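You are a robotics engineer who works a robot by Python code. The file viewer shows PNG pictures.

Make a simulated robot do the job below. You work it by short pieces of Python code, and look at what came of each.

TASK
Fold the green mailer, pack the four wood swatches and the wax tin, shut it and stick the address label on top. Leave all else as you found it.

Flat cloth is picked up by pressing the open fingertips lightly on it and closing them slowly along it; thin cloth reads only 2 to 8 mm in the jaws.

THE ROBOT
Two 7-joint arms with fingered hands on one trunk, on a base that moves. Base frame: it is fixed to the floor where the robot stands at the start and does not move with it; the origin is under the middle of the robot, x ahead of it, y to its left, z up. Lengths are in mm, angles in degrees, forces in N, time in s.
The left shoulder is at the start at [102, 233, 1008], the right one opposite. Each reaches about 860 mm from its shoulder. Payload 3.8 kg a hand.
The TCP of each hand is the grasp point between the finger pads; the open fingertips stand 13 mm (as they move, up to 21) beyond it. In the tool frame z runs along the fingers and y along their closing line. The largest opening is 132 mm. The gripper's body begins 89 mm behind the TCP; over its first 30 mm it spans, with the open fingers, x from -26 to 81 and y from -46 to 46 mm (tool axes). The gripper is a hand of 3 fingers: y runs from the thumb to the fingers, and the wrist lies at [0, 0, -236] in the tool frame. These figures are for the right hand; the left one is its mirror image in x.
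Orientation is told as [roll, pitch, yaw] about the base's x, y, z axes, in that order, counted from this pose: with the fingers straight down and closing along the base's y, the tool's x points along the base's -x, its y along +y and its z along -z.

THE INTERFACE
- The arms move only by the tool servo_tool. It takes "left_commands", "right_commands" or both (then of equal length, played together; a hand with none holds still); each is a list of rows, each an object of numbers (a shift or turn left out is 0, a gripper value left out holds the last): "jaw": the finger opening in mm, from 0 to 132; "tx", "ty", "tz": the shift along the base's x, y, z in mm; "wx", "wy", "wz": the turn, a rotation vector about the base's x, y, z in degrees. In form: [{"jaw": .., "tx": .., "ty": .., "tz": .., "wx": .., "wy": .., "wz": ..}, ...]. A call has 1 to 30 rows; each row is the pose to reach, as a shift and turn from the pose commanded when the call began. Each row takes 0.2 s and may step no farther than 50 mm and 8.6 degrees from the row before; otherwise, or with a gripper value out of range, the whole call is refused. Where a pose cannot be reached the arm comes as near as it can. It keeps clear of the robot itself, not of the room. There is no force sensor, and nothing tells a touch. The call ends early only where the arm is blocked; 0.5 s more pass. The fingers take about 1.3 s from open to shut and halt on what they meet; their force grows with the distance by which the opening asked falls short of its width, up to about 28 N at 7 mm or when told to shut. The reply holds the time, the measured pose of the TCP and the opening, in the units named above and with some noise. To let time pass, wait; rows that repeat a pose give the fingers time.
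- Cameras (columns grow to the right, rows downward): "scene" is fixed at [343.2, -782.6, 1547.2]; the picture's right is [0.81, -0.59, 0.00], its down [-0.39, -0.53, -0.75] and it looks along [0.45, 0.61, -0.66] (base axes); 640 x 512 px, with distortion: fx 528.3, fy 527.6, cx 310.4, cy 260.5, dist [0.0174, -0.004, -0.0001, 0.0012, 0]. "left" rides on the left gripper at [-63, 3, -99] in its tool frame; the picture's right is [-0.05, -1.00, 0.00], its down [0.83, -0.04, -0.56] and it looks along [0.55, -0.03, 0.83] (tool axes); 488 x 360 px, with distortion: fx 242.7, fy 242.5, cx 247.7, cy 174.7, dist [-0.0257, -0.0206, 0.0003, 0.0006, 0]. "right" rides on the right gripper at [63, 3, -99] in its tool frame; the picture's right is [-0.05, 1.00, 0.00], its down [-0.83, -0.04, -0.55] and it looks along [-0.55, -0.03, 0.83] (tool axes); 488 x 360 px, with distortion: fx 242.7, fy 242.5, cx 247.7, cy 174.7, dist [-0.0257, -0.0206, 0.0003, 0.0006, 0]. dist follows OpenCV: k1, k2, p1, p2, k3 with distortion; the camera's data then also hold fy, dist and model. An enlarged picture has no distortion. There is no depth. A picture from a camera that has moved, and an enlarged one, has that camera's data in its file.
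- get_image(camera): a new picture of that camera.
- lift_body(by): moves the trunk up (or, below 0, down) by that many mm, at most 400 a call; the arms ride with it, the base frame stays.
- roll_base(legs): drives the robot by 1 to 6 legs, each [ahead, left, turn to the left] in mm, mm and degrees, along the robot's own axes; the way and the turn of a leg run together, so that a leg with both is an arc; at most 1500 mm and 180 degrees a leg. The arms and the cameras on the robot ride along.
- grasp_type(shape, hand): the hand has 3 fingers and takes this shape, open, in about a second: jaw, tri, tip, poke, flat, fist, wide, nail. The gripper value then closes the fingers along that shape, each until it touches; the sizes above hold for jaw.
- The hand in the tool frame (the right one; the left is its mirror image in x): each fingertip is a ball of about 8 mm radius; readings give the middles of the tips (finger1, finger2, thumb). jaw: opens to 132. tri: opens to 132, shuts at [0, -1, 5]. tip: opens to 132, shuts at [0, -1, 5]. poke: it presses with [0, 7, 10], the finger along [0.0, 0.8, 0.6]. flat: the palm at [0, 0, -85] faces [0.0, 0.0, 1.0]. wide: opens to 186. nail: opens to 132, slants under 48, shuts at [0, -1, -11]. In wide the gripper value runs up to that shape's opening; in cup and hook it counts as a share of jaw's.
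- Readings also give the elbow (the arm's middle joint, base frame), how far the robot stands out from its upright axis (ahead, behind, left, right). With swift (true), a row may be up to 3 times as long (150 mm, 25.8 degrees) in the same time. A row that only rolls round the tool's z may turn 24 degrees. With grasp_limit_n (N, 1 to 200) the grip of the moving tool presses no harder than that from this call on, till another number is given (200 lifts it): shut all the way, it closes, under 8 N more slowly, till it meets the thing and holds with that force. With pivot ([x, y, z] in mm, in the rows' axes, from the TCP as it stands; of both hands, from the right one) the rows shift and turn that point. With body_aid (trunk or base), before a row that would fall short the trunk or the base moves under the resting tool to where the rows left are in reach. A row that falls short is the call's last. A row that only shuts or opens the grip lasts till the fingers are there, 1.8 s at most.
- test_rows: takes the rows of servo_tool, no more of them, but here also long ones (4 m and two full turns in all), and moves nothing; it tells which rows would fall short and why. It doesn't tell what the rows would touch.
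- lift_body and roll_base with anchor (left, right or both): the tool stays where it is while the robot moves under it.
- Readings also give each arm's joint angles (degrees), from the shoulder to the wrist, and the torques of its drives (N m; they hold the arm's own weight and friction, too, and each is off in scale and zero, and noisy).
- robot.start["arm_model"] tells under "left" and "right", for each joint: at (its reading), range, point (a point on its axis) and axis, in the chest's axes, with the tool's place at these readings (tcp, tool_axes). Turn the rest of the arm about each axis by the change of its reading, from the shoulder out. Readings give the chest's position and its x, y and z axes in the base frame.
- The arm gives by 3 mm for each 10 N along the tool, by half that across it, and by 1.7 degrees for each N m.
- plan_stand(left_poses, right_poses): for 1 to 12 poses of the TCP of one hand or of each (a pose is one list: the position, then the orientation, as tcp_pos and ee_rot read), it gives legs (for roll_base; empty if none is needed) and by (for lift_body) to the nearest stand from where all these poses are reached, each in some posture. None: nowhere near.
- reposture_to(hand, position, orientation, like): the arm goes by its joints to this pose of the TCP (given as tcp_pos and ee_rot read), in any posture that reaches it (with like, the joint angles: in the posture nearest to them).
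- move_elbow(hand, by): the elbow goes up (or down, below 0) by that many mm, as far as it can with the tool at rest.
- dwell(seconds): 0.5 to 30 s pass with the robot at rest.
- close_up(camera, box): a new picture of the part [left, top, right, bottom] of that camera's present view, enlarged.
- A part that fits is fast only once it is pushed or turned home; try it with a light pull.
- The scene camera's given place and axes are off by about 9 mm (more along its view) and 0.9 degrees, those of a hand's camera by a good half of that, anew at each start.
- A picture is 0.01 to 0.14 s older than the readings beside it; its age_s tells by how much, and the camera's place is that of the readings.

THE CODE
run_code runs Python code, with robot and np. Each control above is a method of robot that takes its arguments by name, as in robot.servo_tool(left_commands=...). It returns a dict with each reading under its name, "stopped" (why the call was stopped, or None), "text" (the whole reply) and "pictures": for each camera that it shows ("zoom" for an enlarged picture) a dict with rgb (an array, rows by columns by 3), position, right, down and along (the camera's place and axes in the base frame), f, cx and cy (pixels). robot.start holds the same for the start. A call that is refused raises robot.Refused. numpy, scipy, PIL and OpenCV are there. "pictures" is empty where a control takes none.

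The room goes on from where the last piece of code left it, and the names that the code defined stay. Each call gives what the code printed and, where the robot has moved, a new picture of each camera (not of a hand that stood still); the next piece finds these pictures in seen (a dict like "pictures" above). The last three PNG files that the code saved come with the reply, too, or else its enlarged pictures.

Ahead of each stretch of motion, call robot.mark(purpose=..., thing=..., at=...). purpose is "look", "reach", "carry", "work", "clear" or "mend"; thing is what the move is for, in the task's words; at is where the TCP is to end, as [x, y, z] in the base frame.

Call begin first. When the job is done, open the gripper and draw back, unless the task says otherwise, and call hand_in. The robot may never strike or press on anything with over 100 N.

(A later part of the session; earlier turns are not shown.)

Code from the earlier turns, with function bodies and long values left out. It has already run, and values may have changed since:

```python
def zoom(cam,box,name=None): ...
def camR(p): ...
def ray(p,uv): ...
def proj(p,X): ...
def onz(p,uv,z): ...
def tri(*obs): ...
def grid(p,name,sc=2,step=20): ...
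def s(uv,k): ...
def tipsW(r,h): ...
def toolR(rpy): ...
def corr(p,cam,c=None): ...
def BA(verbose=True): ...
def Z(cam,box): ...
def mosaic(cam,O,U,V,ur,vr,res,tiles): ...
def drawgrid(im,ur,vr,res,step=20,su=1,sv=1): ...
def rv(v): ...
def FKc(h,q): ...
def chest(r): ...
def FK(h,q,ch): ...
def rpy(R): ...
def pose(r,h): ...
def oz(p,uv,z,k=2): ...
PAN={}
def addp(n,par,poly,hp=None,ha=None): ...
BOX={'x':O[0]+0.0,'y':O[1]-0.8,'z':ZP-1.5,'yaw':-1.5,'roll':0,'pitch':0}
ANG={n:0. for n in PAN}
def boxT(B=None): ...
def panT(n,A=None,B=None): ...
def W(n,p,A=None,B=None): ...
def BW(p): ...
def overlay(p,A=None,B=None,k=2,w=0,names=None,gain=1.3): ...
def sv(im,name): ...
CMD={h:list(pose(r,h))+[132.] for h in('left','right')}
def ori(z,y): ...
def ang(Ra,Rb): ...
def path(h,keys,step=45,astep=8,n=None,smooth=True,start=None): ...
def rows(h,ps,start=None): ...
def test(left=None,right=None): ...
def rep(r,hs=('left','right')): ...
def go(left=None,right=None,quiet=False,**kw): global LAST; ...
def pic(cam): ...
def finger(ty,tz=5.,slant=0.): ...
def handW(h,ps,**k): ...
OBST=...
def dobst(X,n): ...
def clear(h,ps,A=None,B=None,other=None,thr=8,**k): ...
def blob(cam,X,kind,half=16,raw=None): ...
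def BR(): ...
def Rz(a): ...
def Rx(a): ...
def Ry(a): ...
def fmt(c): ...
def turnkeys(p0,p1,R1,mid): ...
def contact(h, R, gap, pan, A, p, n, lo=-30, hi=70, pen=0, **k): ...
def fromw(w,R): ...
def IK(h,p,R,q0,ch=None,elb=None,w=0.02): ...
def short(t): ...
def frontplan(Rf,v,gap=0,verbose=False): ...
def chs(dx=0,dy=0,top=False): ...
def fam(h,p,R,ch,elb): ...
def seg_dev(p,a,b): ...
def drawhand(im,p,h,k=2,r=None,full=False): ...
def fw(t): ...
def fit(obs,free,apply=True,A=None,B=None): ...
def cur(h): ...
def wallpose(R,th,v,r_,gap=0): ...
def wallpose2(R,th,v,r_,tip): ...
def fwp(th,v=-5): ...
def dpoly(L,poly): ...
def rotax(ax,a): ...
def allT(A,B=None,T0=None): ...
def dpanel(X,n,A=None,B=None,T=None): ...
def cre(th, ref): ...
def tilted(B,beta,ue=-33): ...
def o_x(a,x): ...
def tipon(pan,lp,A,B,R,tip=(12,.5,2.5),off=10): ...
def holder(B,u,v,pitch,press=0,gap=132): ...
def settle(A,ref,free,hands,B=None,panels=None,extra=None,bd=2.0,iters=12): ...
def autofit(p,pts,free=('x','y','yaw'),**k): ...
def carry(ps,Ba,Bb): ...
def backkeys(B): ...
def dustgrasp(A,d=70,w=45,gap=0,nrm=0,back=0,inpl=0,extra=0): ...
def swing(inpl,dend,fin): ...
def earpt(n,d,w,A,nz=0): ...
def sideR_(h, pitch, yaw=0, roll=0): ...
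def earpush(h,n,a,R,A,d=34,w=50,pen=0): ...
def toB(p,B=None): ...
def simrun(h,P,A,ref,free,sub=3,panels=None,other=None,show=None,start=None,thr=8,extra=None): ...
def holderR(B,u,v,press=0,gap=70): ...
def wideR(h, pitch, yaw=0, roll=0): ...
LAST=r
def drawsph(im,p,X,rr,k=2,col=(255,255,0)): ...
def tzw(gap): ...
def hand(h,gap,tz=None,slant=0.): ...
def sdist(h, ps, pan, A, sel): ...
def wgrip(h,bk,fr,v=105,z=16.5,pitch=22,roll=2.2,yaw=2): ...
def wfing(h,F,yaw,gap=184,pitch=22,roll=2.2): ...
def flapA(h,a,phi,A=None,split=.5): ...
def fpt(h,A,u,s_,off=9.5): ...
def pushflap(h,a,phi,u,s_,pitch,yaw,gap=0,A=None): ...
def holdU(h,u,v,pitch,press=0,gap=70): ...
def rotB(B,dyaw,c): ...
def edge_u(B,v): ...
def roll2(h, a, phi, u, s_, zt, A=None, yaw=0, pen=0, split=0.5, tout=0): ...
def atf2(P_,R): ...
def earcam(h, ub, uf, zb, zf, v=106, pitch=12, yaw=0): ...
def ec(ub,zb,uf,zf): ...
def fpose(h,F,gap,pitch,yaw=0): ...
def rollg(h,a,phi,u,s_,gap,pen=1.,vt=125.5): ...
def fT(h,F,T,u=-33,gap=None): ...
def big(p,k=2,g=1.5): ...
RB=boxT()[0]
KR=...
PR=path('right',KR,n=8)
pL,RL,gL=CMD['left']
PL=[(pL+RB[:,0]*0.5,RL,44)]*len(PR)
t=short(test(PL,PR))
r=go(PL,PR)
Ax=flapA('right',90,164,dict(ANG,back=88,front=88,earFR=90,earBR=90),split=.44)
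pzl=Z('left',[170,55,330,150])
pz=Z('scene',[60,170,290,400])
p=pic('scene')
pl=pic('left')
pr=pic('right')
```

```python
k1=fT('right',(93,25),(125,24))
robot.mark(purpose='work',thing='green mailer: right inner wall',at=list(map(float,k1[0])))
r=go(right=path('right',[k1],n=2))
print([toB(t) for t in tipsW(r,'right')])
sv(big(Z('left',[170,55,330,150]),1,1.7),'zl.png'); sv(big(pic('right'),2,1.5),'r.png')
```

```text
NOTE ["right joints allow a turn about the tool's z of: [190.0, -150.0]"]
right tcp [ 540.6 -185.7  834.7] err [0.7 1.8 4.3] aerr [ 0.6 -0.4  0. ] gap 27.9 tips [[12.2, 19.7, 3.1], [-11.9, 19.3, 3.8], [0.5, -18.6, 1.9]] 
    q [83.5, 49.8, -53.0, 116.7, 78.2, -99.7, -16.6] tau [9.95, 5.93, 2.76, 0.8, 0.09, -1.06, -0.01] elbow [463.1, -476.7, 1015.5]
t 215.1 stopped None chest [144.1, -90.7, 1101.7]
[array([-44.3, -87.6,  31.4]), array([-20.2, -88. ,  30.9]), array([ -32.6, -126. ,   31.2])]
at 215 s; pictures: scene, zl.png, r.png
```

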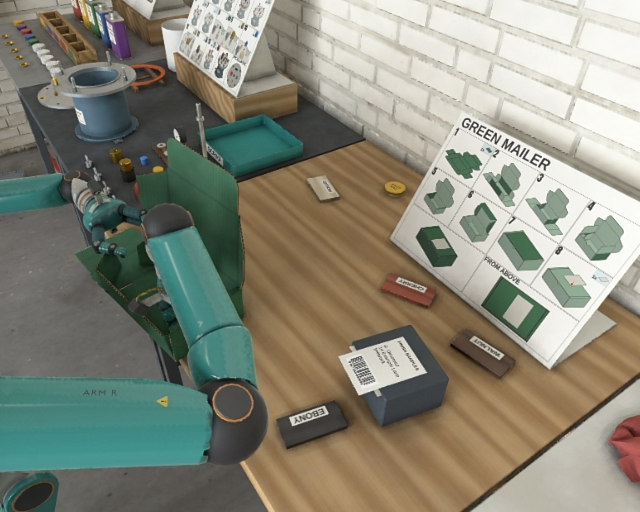

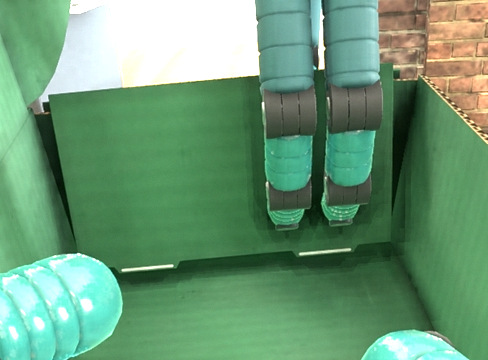

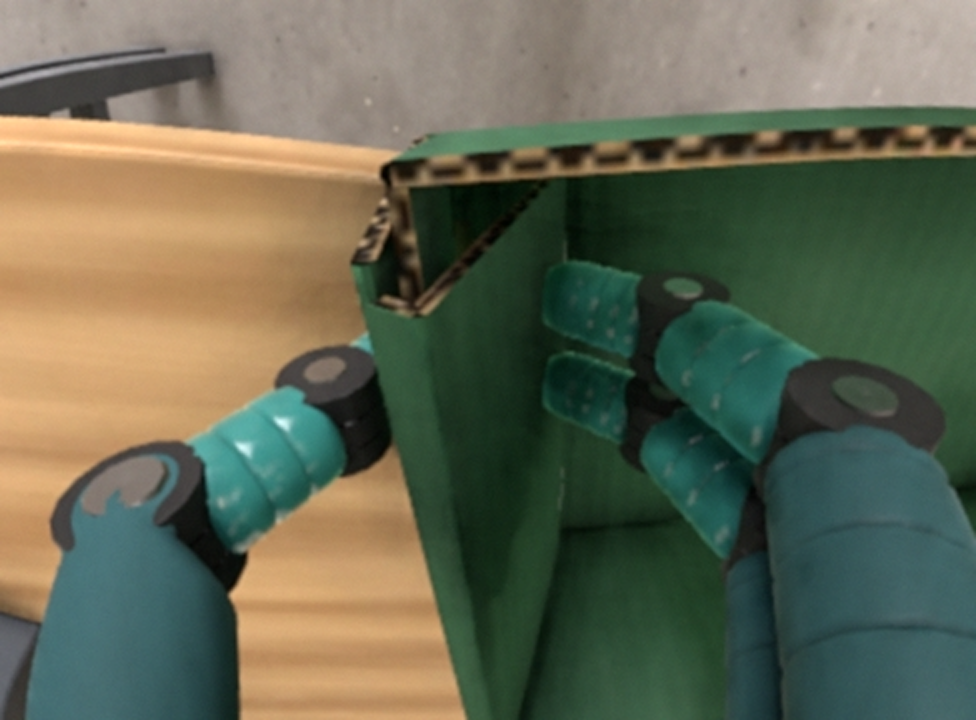

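```python
z1=Z('right',[155,55,295,175]); z2=Z('left',[185,100,315,150]); z3=Z('left',[240,50,320,130])
sv(big(z1,2,1.9),'z1.png'); sv(big(z2,2,2.0),'z2.png'); sv(big(z3,2,2.0),'z3.png')
print(z1['rgb'].shape,z2['rgb'].shape,z3['rgb'].shape)
for n in PAN: print(n,PAN[n])
```

```text
(360, 488, 3) (360, 488, 3) (360, 488, 3)
base (None, array([[ -74.5, -115.5,    0. ],
       [  74.5, -115.5,    0. ],
       [  74.5,  115.5,    0. ],
       [ -74.5,  115.5,    0. ]]), None, None)
front ('base', array([[ -74.5, -112.3,    0. ],
       [ -74.5,  112.3,    0. ],
       [-148. ,  112.3,    0. ],
       [-148. ,   10. ,    0. ],
       [-138. ,    0. ,    0. ],
       [-148. ,  -10. ,    0. ],
       [-148. , -112.3,    0. ]]), array([-74.5,   0. ,   0. ]), array([0., 1., 0.]))
back ('base', array([[  74.5, -112.3,    0. ],
       [  74.5,  112.3,    0. ],
       [ 148. ,  112.3,    0. ],
       [ 148. , -112.3,    0. ]]), array([74.5,  0. ,  0. ]), array([ 0., -1.,  0.]))
lid ('back', array([[ 148. , -104.5,    0. ],
       [ 148. ,  104.5,    0. ],
       [ 293.5,  104.5,    0. ],
       [ 293.5, -104.5,    0. ]]), array([148.,   0.,   0.]), array([ 0., -1.,  0.]))
tuck ('lid', array([[293.5, -99.5,   0. ],
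       [293.5,  99.5,   0. ],
       [338. ,  99.5,   0. ],
       [348. ,  98. ,   0. ],
       [355. ,  93. ,   0. ],
       [360. ,  85. ,   0. ],
       [361. ,  76. ,   0. ],
       [361. , -76. ,   0. ],
       [360. , -85. ,   0. ],
       [355. , -93. ,   0. ],
       [348. , -98. ,   0. ],
       [338. , -99.5,   0. ]]), array([293.5,   0. ,   0. ]), array([ 0., -1.,  0.]))
earFL ('front', array([[ -77.5,  112.3,    0. ],
       [ -77.5,  178. ,    0. ],
       [ -82. ,  182. ,    0. ],
       [-130. ,  182. ,    0. ],
       [-143. ,  157. ,    0. ],
       [-146. ,  112.3,    0. ]]), array([  0. , 112.3,   0. ]), array([1., 0., 0.]))
earBL ('back', array([[ 77.5, 112.3,   0. ],
       [ 77.5, 178. ,   0. ],
       [ 82. , 182. ,   0. ],
       [130. , 182. ,   0. ],
       [143. , 157. ,   0. ],
       [146. , 112.3,   0. ]]), array([  0. , 112.3,   0. ]), array([1., 0., 0.]))
sideL ('base', array([[-76. , 115.5,   0. ],
       [ 76. , 115.5,   0. ],
       [ 76. , 188.5,   0. ],
       [-76. , 188.5,   0. ]]), array([  0. , 115.5,   0. ]), array([1., 0., 0.]))
stripL ('sideL', array([[-72. , 188.5,   0. ],
       [ 72. , 188.5,   0. ],
       [ 72. , 195. ,   0. ],
       [-72. , 195. ,   0. ]]), array([  0. , 188.5,   0. ]), array([1., 0., 0.]))
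innerL ('stripL', array([[-72. , 195. ,   0. ],
       [ 72. , 195. ,   0. ],
       [ 69. , 266.3,   0. ],
       [ 54. , 266.3,   0. ],
       [ 52. , 269.3,   0. ],
       [ 27. , 269.3,   0. ],
       [ 25. , 266.3,   0. ],
       [-25. , 266.3,   0. ],
       [-27. , 269.3,   0. ],
       [-52. , 269.3,   0. ],
       [-54. , 266.3,   0. ],
       [-69. , 266.3,   0. ]]), array([  0., 195.,   0.]), array([1., 0., 0.]))
dustL ('lid', array([[151. , 104.5,   0. ],
       [153. , 115. ,   0. ],
       [158. , 125. ,   0. ],
       [168. , 138. ,   0. ],
       [187. , 153. ,   0. ],
       [212. , 168. ,   0. ],
       [264. , 168. ,   0. ],
       [287. , 104.5,   0. ]]), array([  0. , 104.5,   0. ]), array([1., 0., 0.]))
earFR ('front', array([[ -77.5, -112.3,    0. ],
       [ -77.5, -178. ,    0. ],
       [ -82. , -182. ,    0. ],
       [-130. , -182. ,    0. ],
       [-143. , -157. ,    0. ],
       [-146. , -112.3,    0. ]]), array([   0. , -112.3,    0. ]), array([-1.,  0.,  0.]))
earBR ('back', array([[  77.5, -112.3,    0. ],
       [  77.5, -178. ,    0. ],
       [  82. , -182. ,    0. ],
       [ 130. , -182. ,    0. ],
       [ 143. , -157. ,    0. ],
       [ 146. , -112.3,    0. ]]), array([   0. , -112.3,    0. ]), array([-1.,  0.,  0.]))
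sideR ('base', array([[ -76. , -115.5,    0. ],
       [  76. , -115.5,    0. ],
       [  76. , -188.5,    0. ],
       [ -76. , -188.5,    0. ]]), array([   0. , -115.5,    0. ]), array([-1.,  0.,  0.]))
stripR ('sideR', array([[ -72. , -188.5,    0. ],
       [  72. , -188.5,    0. ],
       [  72. , -195. ,    0. ],
       [ -72. , -195. ,    0. ]]), array([   0. , -188.5,    0. ]), array([-1.,  0.,  0.]))
innerR ('stripR', array([[ -72. , -195. ,    0. ],
       [  72. , -195. ,    0. ],
       [  69. , -266.3,    0. ],
       [  54. , -266.3,    0. ],
       [  52. , -269.3,    0. ],
       [  27. , -269.3,    0. ],
       [  25. , -266.3,    0. ],
       [ -25. , -266.3,    0. ],
       [ -27. , -269.3,    0. ],
       [ -52. , -269.3,    0. ],
       [ -54. , -266.3,    0. ],
       [ -69. , -266.3,    0. ]]), array([   0., -195.,    0.]), array([-1.,  0.,  0.]))
dustR ('lid', array([[ 151. , -104.5,    0. ],
       [ 153. , -115. ,    0. ],
       [ 158. , -125. ,    0. ],
       [ 168. , -138. ,    0. ],
       [ 187. , -153. ,    0. ],
       [ 212. , -168. ,    0. ],
       [ 264. , -168. ,    0. ],
       [ 287. , -104.5,    0. ]]), array([   0. , -104.5,    0. ]), array([-1.,  0.,  0.]))
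at 215 s; pictures: z1.png, z2.png, z3.png
```

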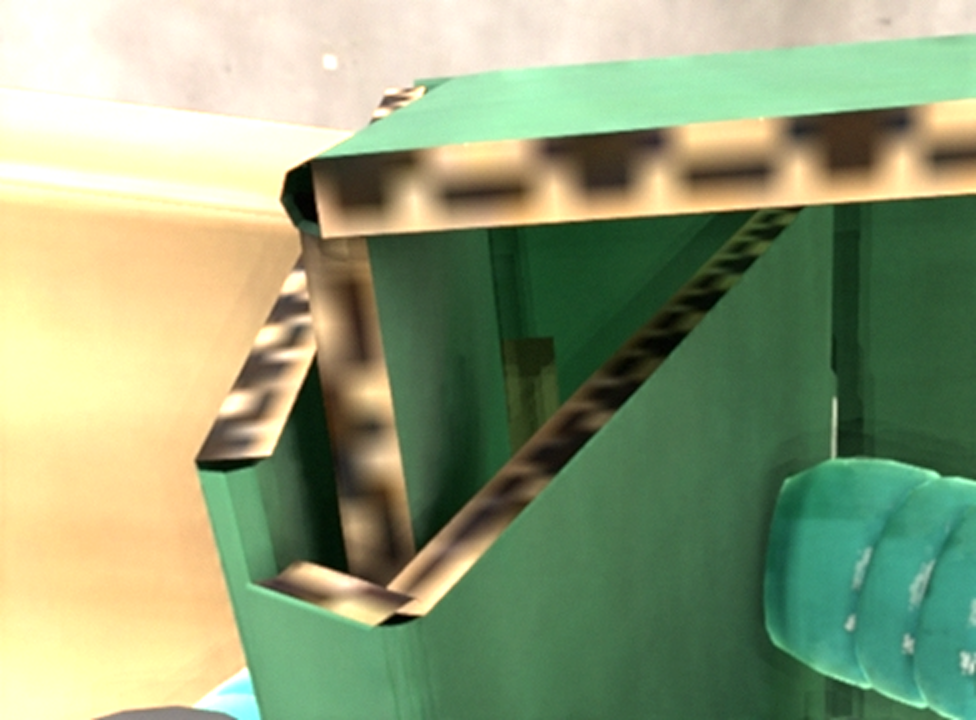

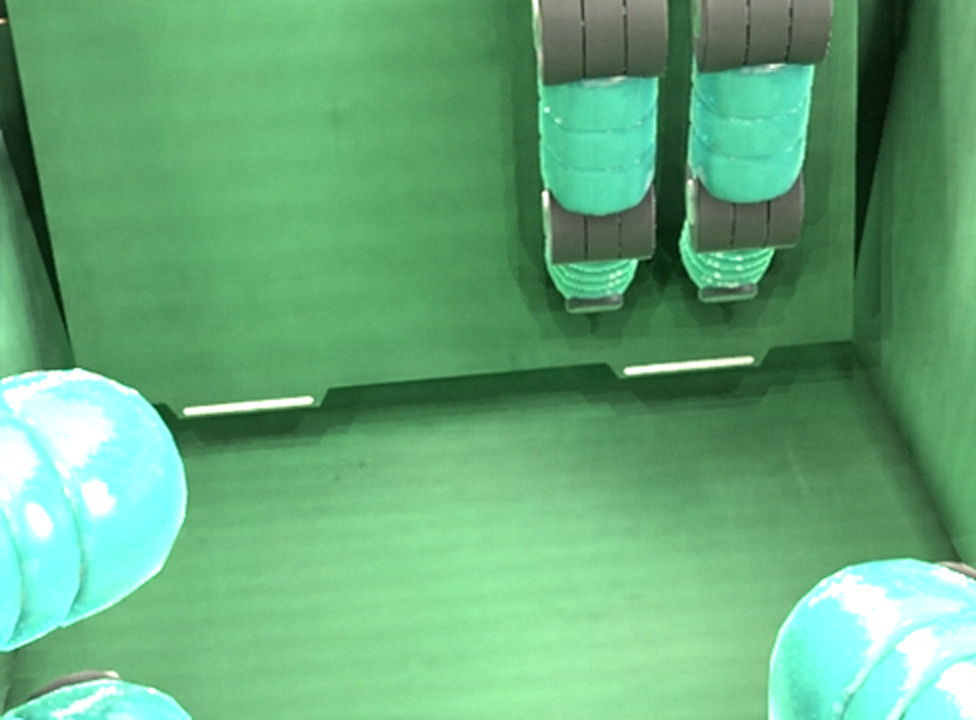

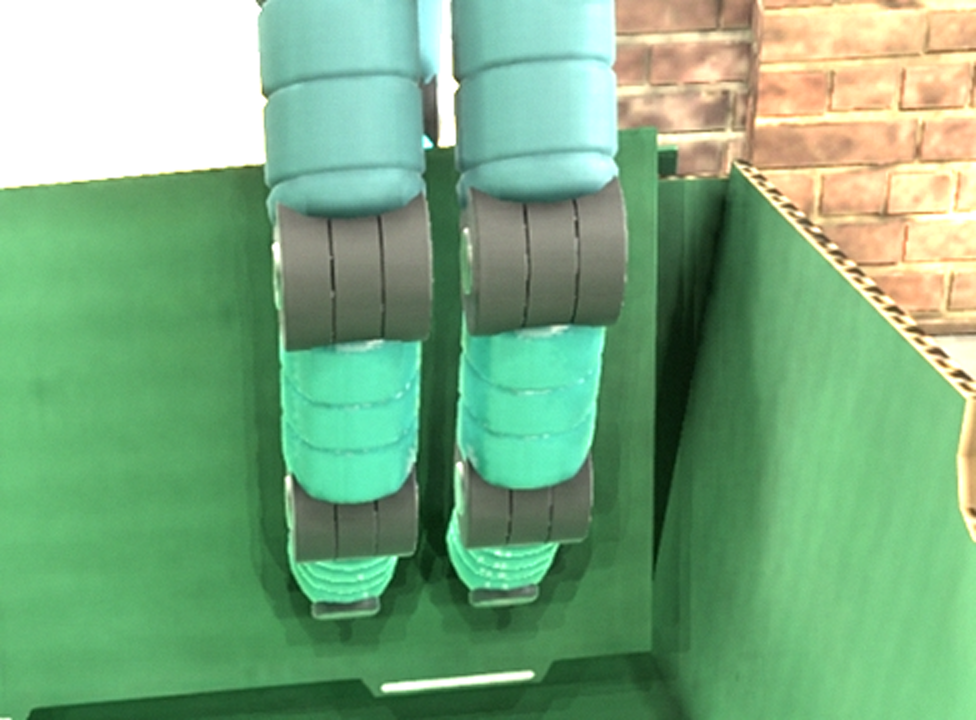

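```python
z4=Z('left',[165,55,225,105]); sv(big(z4,2,2.2),'z4.png')
obs=[('sideR',[-76,-188.5,0],z1,s((235,460),2)),('stripR',[-72,-188.5,0],z1,s((278,574),2)),('stripR',[-72,-195,0],z1,s((398,608),2)),
('front',[-148,-112.3,0],z1,s((316,198),2)),('sideR',[-76,-115.5,0],z1,s((400,92),2)),
('innerR',[[-72,-195,0],[-69,-266.3,0]],z1,s((778,212),2)),
('earFR',[[-146,-112.3,0],[-143,-157,0]],z1,s((378,550),2)),
('innerR',[-69,-266.3,-1.5],z2,s((852,341),2)),('innerR',[25,-266.3,-1.5],z2,s((330,388),2)),('innerR',[-25,-266.3,-1.5],z2,s((608,362),2)),('innerR',[-54,-266.3,-1.5],z2,s((770,347),2)),
('innerR',[-72,-195,-1.5],z3,s((656,128),2)),('front',[-148,-112.3,0],z3,s((738,163),2)),
]
A,B=fit(obs,['x','y','yaw','front','sideR','stripR','innerR','earFR'],apply=False)
sv(overlay(z1,A,B,names=['front','sideR','stripR','innerR','earFR','base']),'z1.png')
sv(overlay(z4,A,B,names=['back','sideR','stripR','innerR','earBR','dustR','lid']),'z5.png')
```

```text
{'x': 556.9, 'y': -73.1, 'yaw': 9.7, 'front': 81.8, 'sideR': 89.9, 'stripR': 36.0, 'innerR': 121.7, 'earFR': 90.9} res mm [0.8 1.1 1.4 1.1 1.4 0.1 0.  0.6 1.8 0.6 0.2 0.9 0.6]
at 215 s; pictures: z4.png, z1.png, z5.png
```

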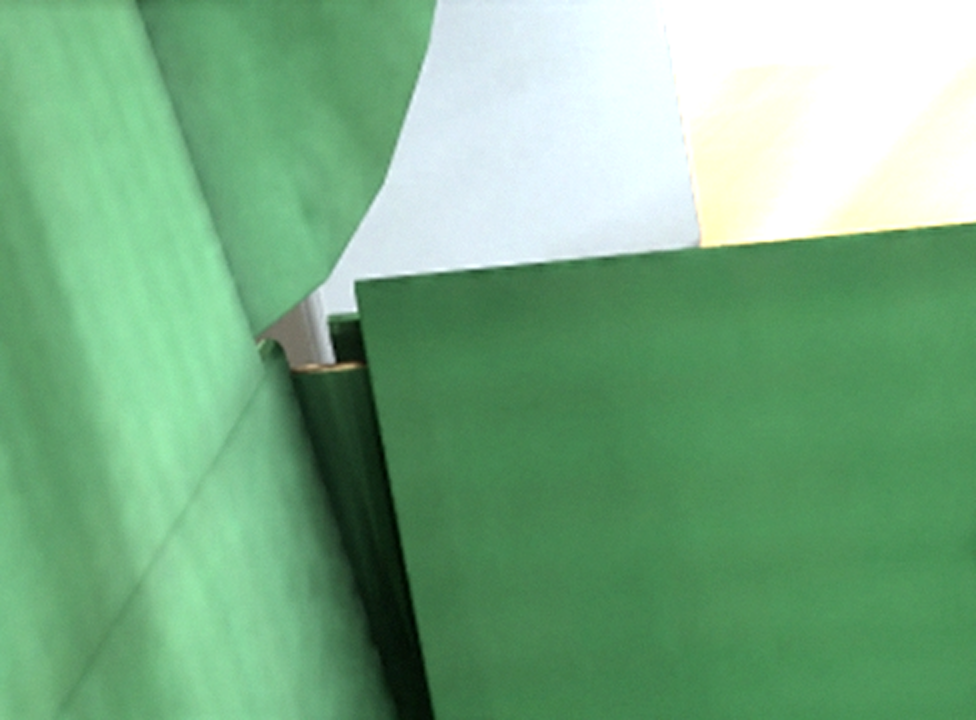

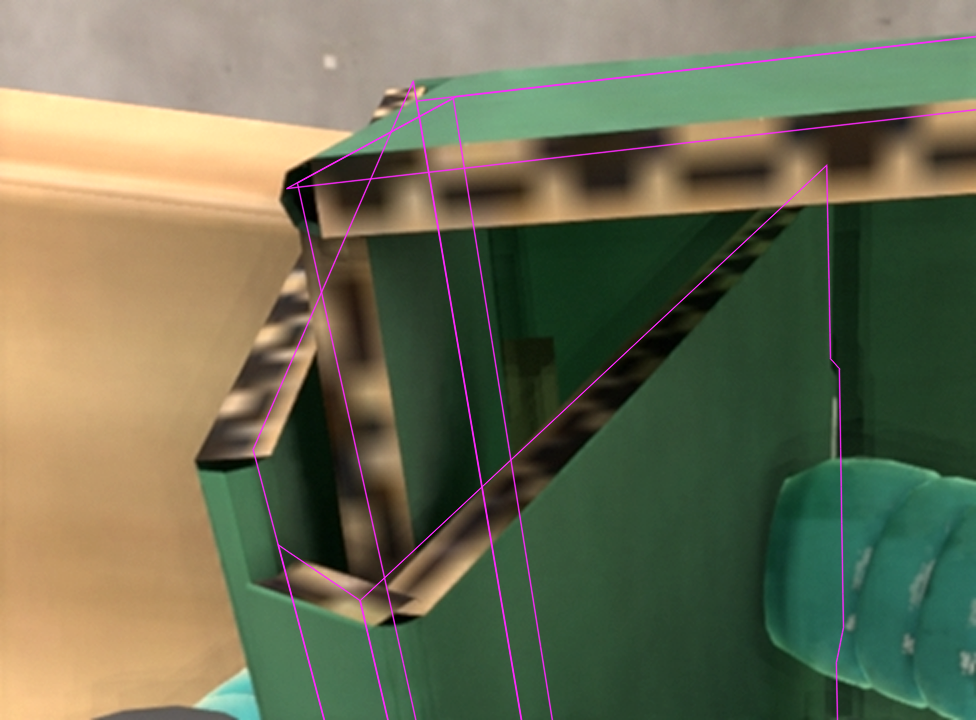

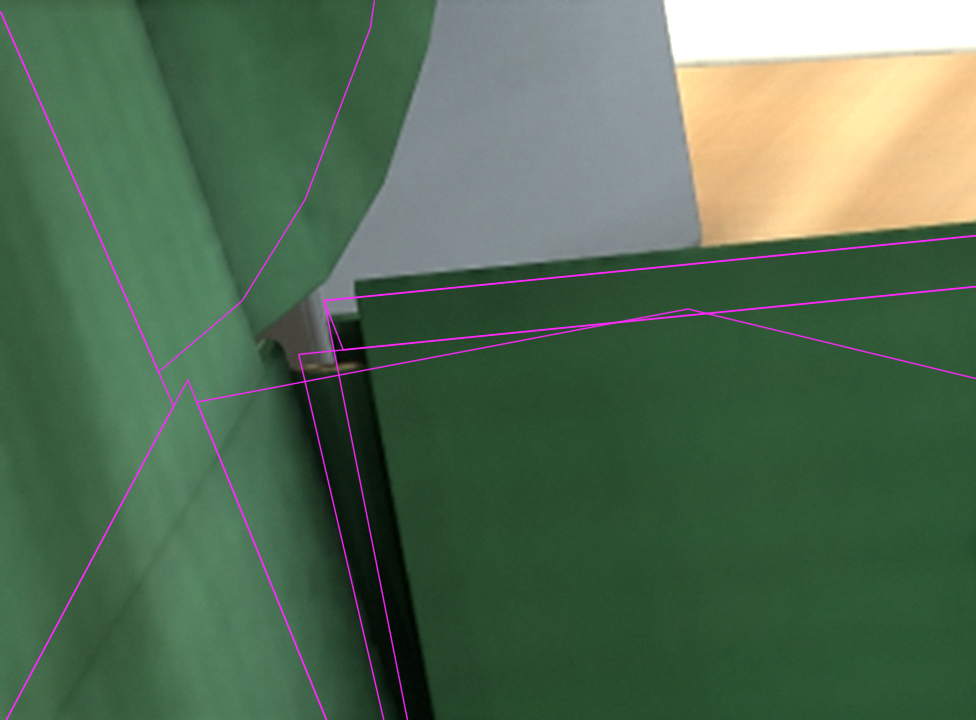

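```python
pl=pic('left'); pr=pic('right'); ps=pic('scene')
A=dict(ANG); A.update(front=85,back=86,sideR=89.5,stripR=56,innerR=101)
sv(overlay(pl,A,BOX),'l.png'); 
zs=Z('scene',[60,130,270,370]); sv(overlay(zs,A,BOX),'s.png'); sv(big(zs,2,1.5),'s2.png')
print(OBST)
```

```text
{'disp': ((770.4, -465.3, 838), (55, 60, 40), -16), 'label': ((741, -456.5, 878), (57.5, 38.5, 1), -16), 'ebony': ((618.3, -439.5, 804.3), (50, 25, 5), -16.3), 'cherry': ((951.7, -317.5, 804.3), (50, 25, 5), -67.2), 'walnut': ((945.4, -506.6, 804.3), (50, 25, 5), -82.6), 'pickled': ((1034.5, 65, 804.3), (48, 25, 5), 73.5), 'rod': ((825, 270, 905), (12, 12, 105), 0), 'redcap': ((669, 306, 820), (25, 25, 22), 0), 'table': ((920, -112, 784.4), (400, 900, 15), -3.15)}
at 215 s; pictures: l.png, s.png, s2.png
```

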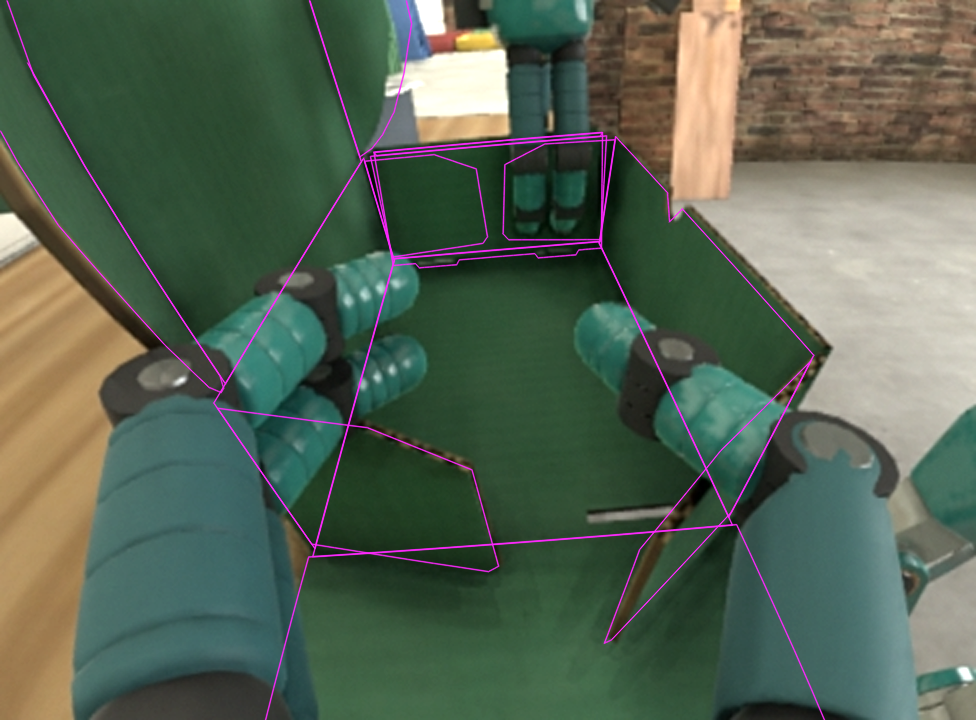

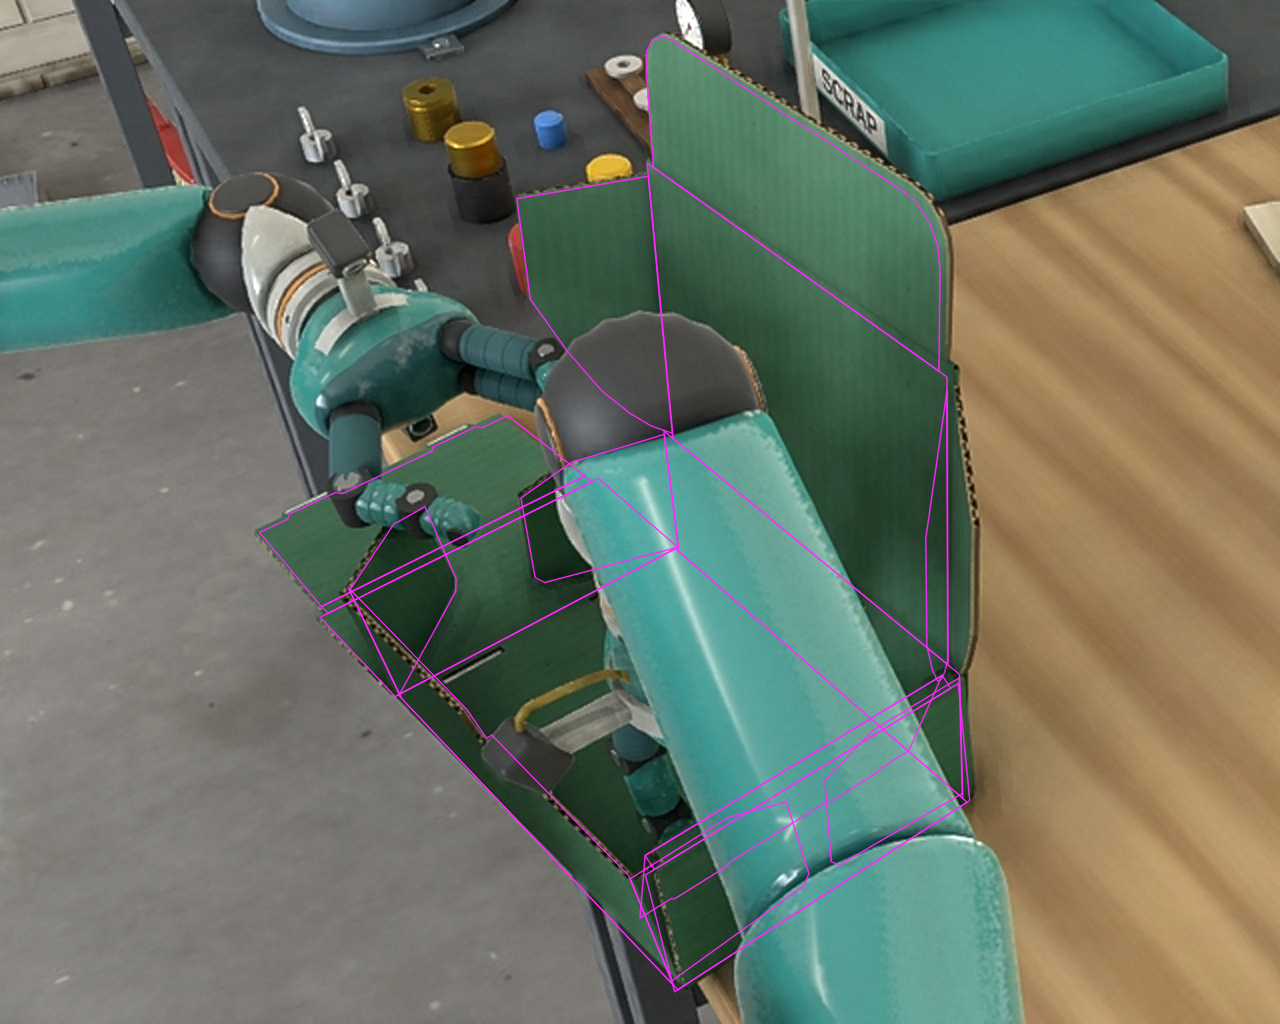

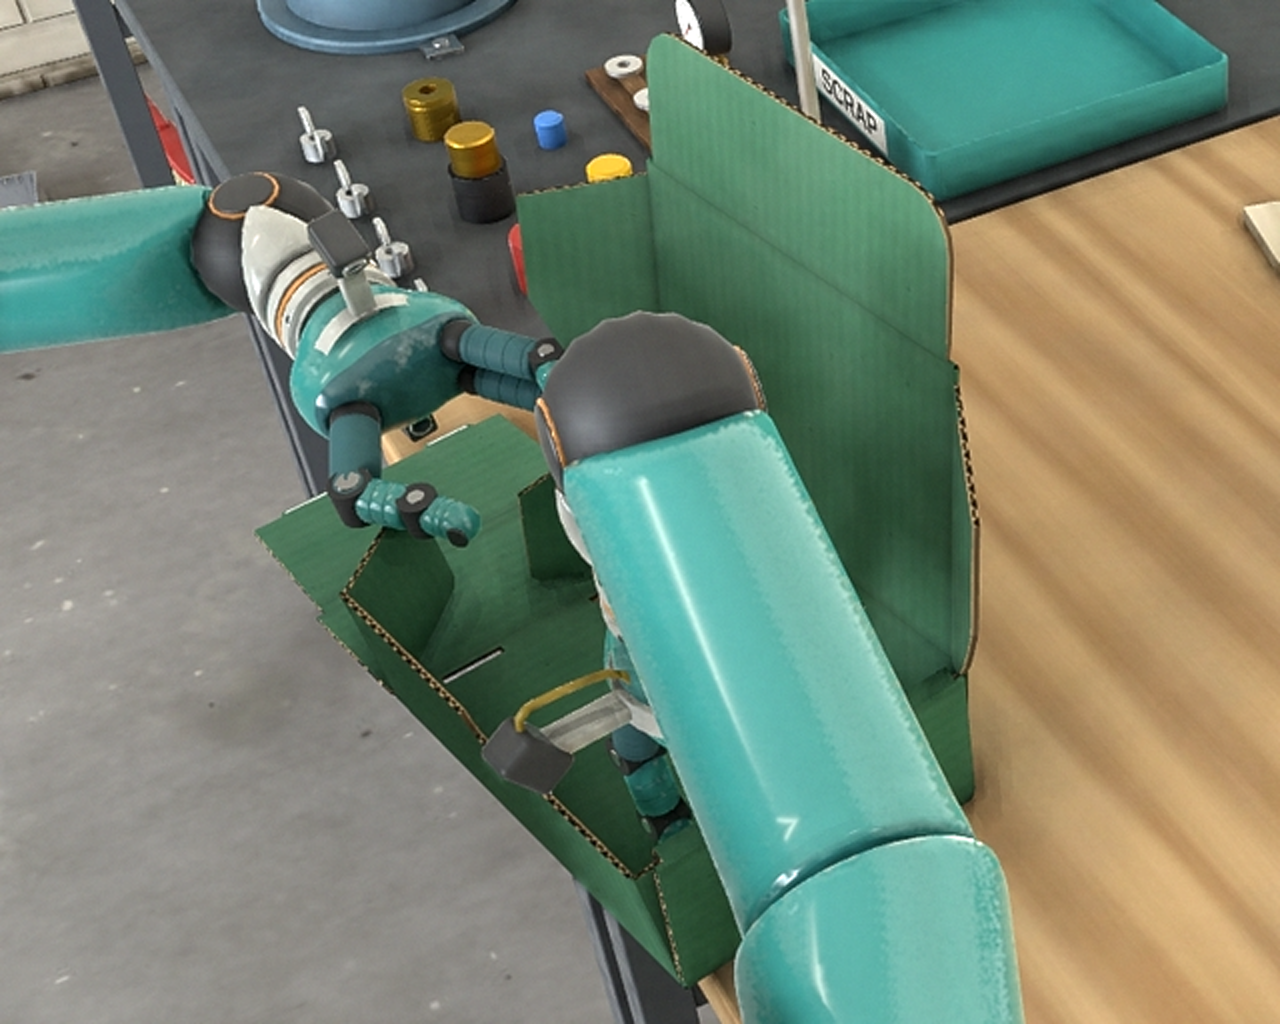

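```python
ANG.update(front=85,back=86,sideR=89.5,stripR=56,innerR=101)
obs=[('front',[-148,112.3,0],pl,s((826,351),2)),('front',[-148,-112.3,0],pl,s((613,138),2)),('front',[-138,0,0],pl,s((677,221),2)),
('earFL',[-82,182,0],pl,s((608,633),2)),('earBL',[130,182,0],pl,s((470,465),2)),('earBL',[82,182,0],pl,s((498,562),2)),('earBL',[143,157,0],pl,s((364,425),2)),
('front',[-148,112.3,0],zs,s((345,594),2)),('front',[-148,-112.3,0],zs,s((636,876),2)),('innerL',[-69,266.3,0],zs,s((257,530),2)),('innerL',[69,266.3,0],zs,s((499,415),2)),
('sideR',[-76,-115.5,0],zs,s((681,985),2)),('sideR',[76,-115.5,0],zs,s((972,797),2)),('lid',[293.5,-104.5,0],zs,s((956,366),2)),('lid',[293.5,104.5,0],zs,s((652,162),2)),
('dustL',[264,168,0],zs,s((517,196),2)),('dustR',[264,-168,0],zs,s((975,520),2)),
('innerR',[25,-266.3,-1.5],z2,s((330,388),2)),('innerR',[-25,-266.3,-1.5],z2,s((608,362),2)),('stripR',[-72,-195,0],z1,s((398,608),2)),('front',[-148,-112.3,0],z1,s((316,198),2)),('sideR',[-76,-115.5,0],z1,s((400,92),2))]
fit(obs,['x','y','yaw','front','back','lid','earFL','earBL','dustL','dustR','innerR'])
RB=boxT()[0]
def wp(u,v,z,gap,pitch,roll=0,h='left',yaw=0):
    R=wideR(h,pitch,yaw,roll); return (BW([u,v,z])-R[:,2]*tzw(gap),R,float(gap))
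print([ (g,tzw(g)) for g in (44,132,150,186)])
for pitch in (15,25):
  for v,z,g in [(175,80,120),(165,62,186),(130,52,186),(100,48,186),(100,48,152)]:
    k=wp(0,v,z,g,pitch); print(pitch,v,z,g,fmt(clear('left',k)))
print(toB(CMD['left'][0]),[toB(t) for t in tipsW(LAST,'left')])
```

```text
{'x': 560.8, 'y': -74.5, 'yaw': 7.9, 'front': 82.6, 'back': 84.9, 'lid': -1.3, 'earFL': 53.7, 'earBL': 76.0, 'dustL': 36.3, 'dustR': 33.0, 'innerR': 112.0} res mm [0.7 1.5 2.7 0.6 0.1 0.7 0.3 1.8 2.3 3.1 1.2 1.3 1.3 0.9 1.6 0.3 2.5 1.7 2.6 1.1 0.8 1.7]
[(44, 5.0), (132, 5.0), (150, 0.5), (186, -13.0)]
15 175 80 120 
15 165 62 186 
15 130 52 186 
15 100 48 186 front/th.2:7 back/f1.4:5 earFL/th.4:6 earBL/f1.4:5
15 100 48 152 front/th.1:-8 back/f1.2:-8 lid/f1.1:2 earFL/th.2:-8 earBL/f1.2:-6 dustL/f1.2:4
25 175 80 120 
25 165 62 186 
25 130 52 186 
25 100 48 186 front/th.4:5 back/f1.4:2 earFL/th.8:4 earBL/f1.4:2 dustL/f1.6:4
25 100 48 152 front/th.1:-9 back/f1.2:-8 lid/f1.2:-1 earFL/th.2:-9 earBL/f1.3:-7 dustL/f1.4:1
[ -1.4 108.7  78.2] [array([ 28.7, 103.1,  99.7]), array([ 30.8, 105.2,  74.7]), array([-25.1, 109. ,  80.5])]
at 215 s; pictures: none, as the robot has not moved
```

```python
ANG.update(innerR=103,stripR=56)
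c=CMD['left']
keys=[(c[0]+[0,0,9]+RB@[0,12,0],c[1],52), wp(-1,160,88,90,10), wp(-1,168,68,170,15), wp(-1,135,52,186,15), wp(-1,100,47,186,15)]
P=path('left',keys,step=35)
for k in P: print(np.round(toB(k[0])),round(k[2]),fmt(clear('left',k,thr=6)))
print(short(test(P)))
```

```text
[ -1. 138.  88.] 64 earFL/th.1:4 earBL/f2tip:3
[ -1. 165.  89.] 87 
[ -1. 165.  87.] 111 
[ -1. 164.  80.] 134 
[ -1. 163.  72.] 157 
[ -1. 155.  61.] 175 
[ -1. 120.  48.] 186 
[-1. 87. 44.] 186 back/f1.4:4 earBL/f1.4:4
every row is in reach
at 215 s; pictures: scene
```

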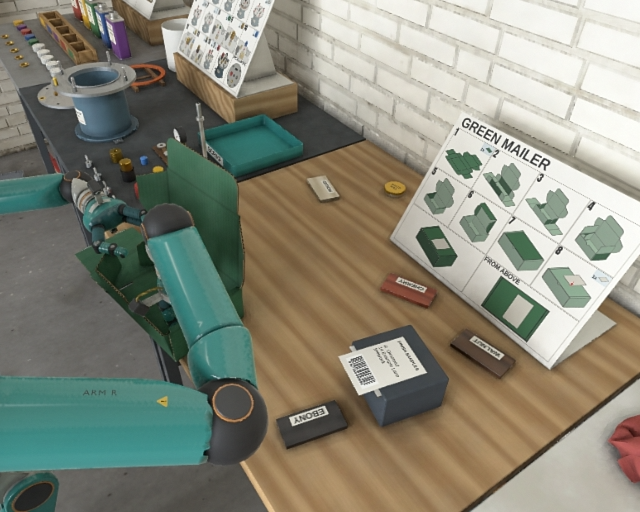

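```python
k0=(c[0]+[0,0,13],c[1],50)
P=[k0]+path('left',[wp(-1,158,92,90,10), wp(-1,166,70,165,15), wp(-1,138,53,186,15), wp(-1,100,47,186,15)],n=9,start=k0)
for k in P: print(np.round(toB(k[0])),round(k[2]),fmt(clear('left',k,thr=6)))
robot.mark(purpose='mend',thing='green mailer: front and back walls (hold upright)',at=list(map(float,P[-1][0])))
r=go(left=P)
sv(overlay(pic('left')),'l.png')
```

```text
[ -1. 109.  91.] 50 earFL/th.5:6 earBL/f2.2:3 dustL/f1.7:-1
[ -1. 141.  93.] 68 
[ -1. 162.  93.] 85 
[ -1. 163.  92.] 103 
[ -1. 163.  88.] 121 
[ -1. 162.  81.] 138 
[ -1. 162.  73.] 156 
[ -1. 153.  62.] 173 
[ -1. 119.  48.] 186 
[-1. 87. 44.] 186 back/f1.4:4 earBL/f1.4:4
NOTE ["left joints allow a turn about the tool's z of: [200.0, -180.0]"]
left tcp [546.4  11.6 845.9] err [-1.3 -0.3  1.4] aerr [-0.2 -0.1 -0.2] gap 184.3 tips [[-12.4, 108.8, -19.3], [11.3, 100.7, -12.6], [-0.4, -98.9, -14.1]] 
    q [33.7, 59.7, -22.6, 111.4, 124.5, -45.2, 16.4] tau [7.79, 7.98, 6.15, 4.08, 0.57, 0.2, -0.05] elbow [273.7, 405.8, 920.3]
t 217.6 stopped None chest [144.8, -91.7, 1102.1]
at 218 s; pictures: scene, right, left, l.png
```

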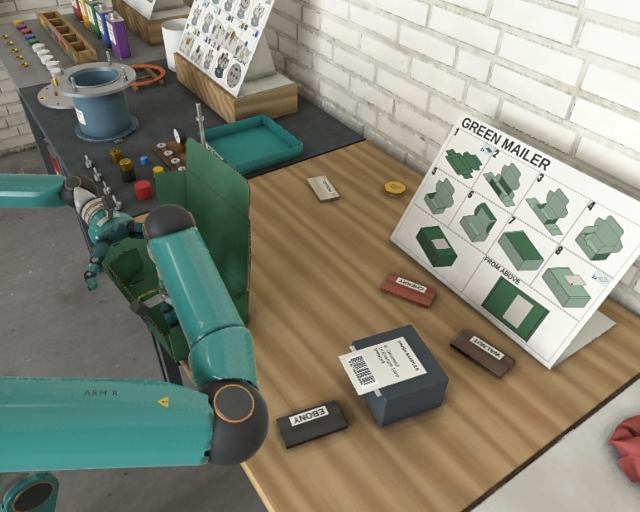

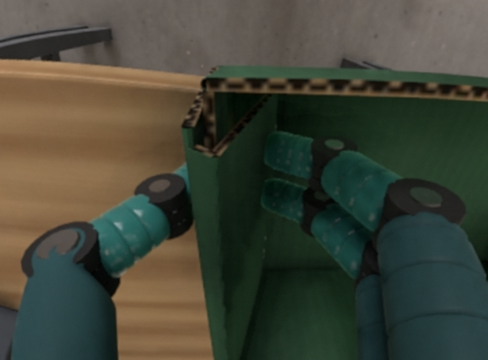

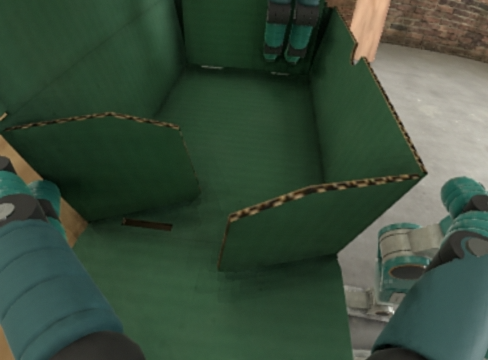

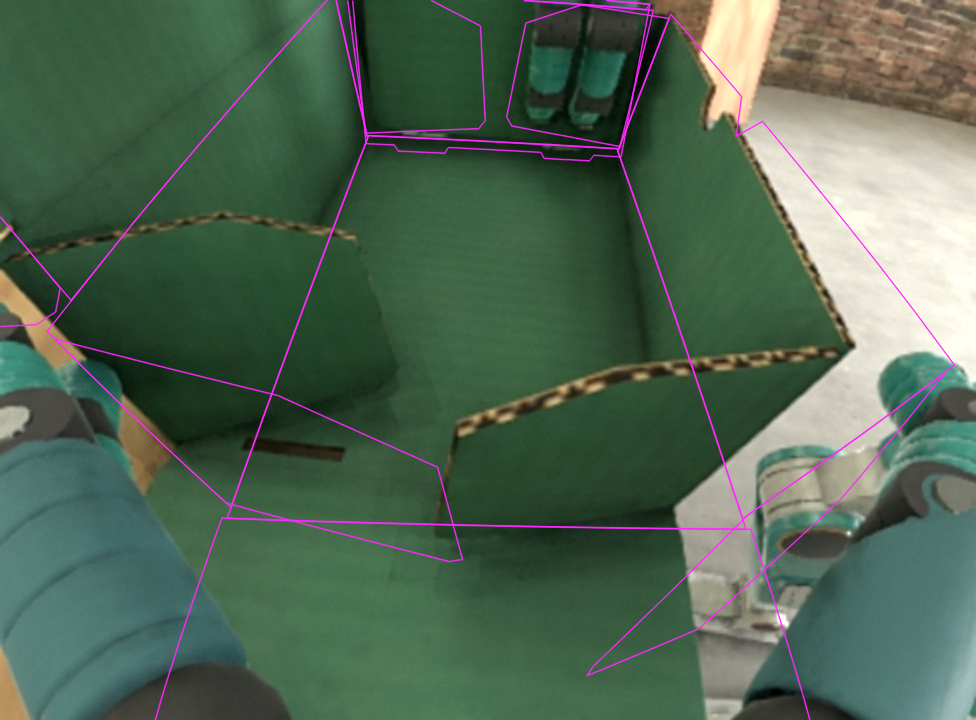

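```python
pl=pic('left'); pr=pic('right'); zs=Z('scene',[60,130,270,370]); z1=Z('right',[155,55,295,175])
sv(big(pl,2,1.7),'l.png'); sv(big(zs,2,1.5),'s.png'); sv(big(z1,2,1.9),'z1.png')
print([toB(t) for t in tipsW(LAST,'right')], LAST['right_finger_gap'], np.array(LAST['right_tcp_pos'])-CMD['right'][0])
```

```text
[array([-47.6, -94.7,  30.3]), array([-23.7, -95.8,  30.1]), array([ -37.8, -128.6,   30.8])] 27.0 [-0.2 -0.6  3.4]
at 218 s; pictures: l.png, s.png, z1.png
```

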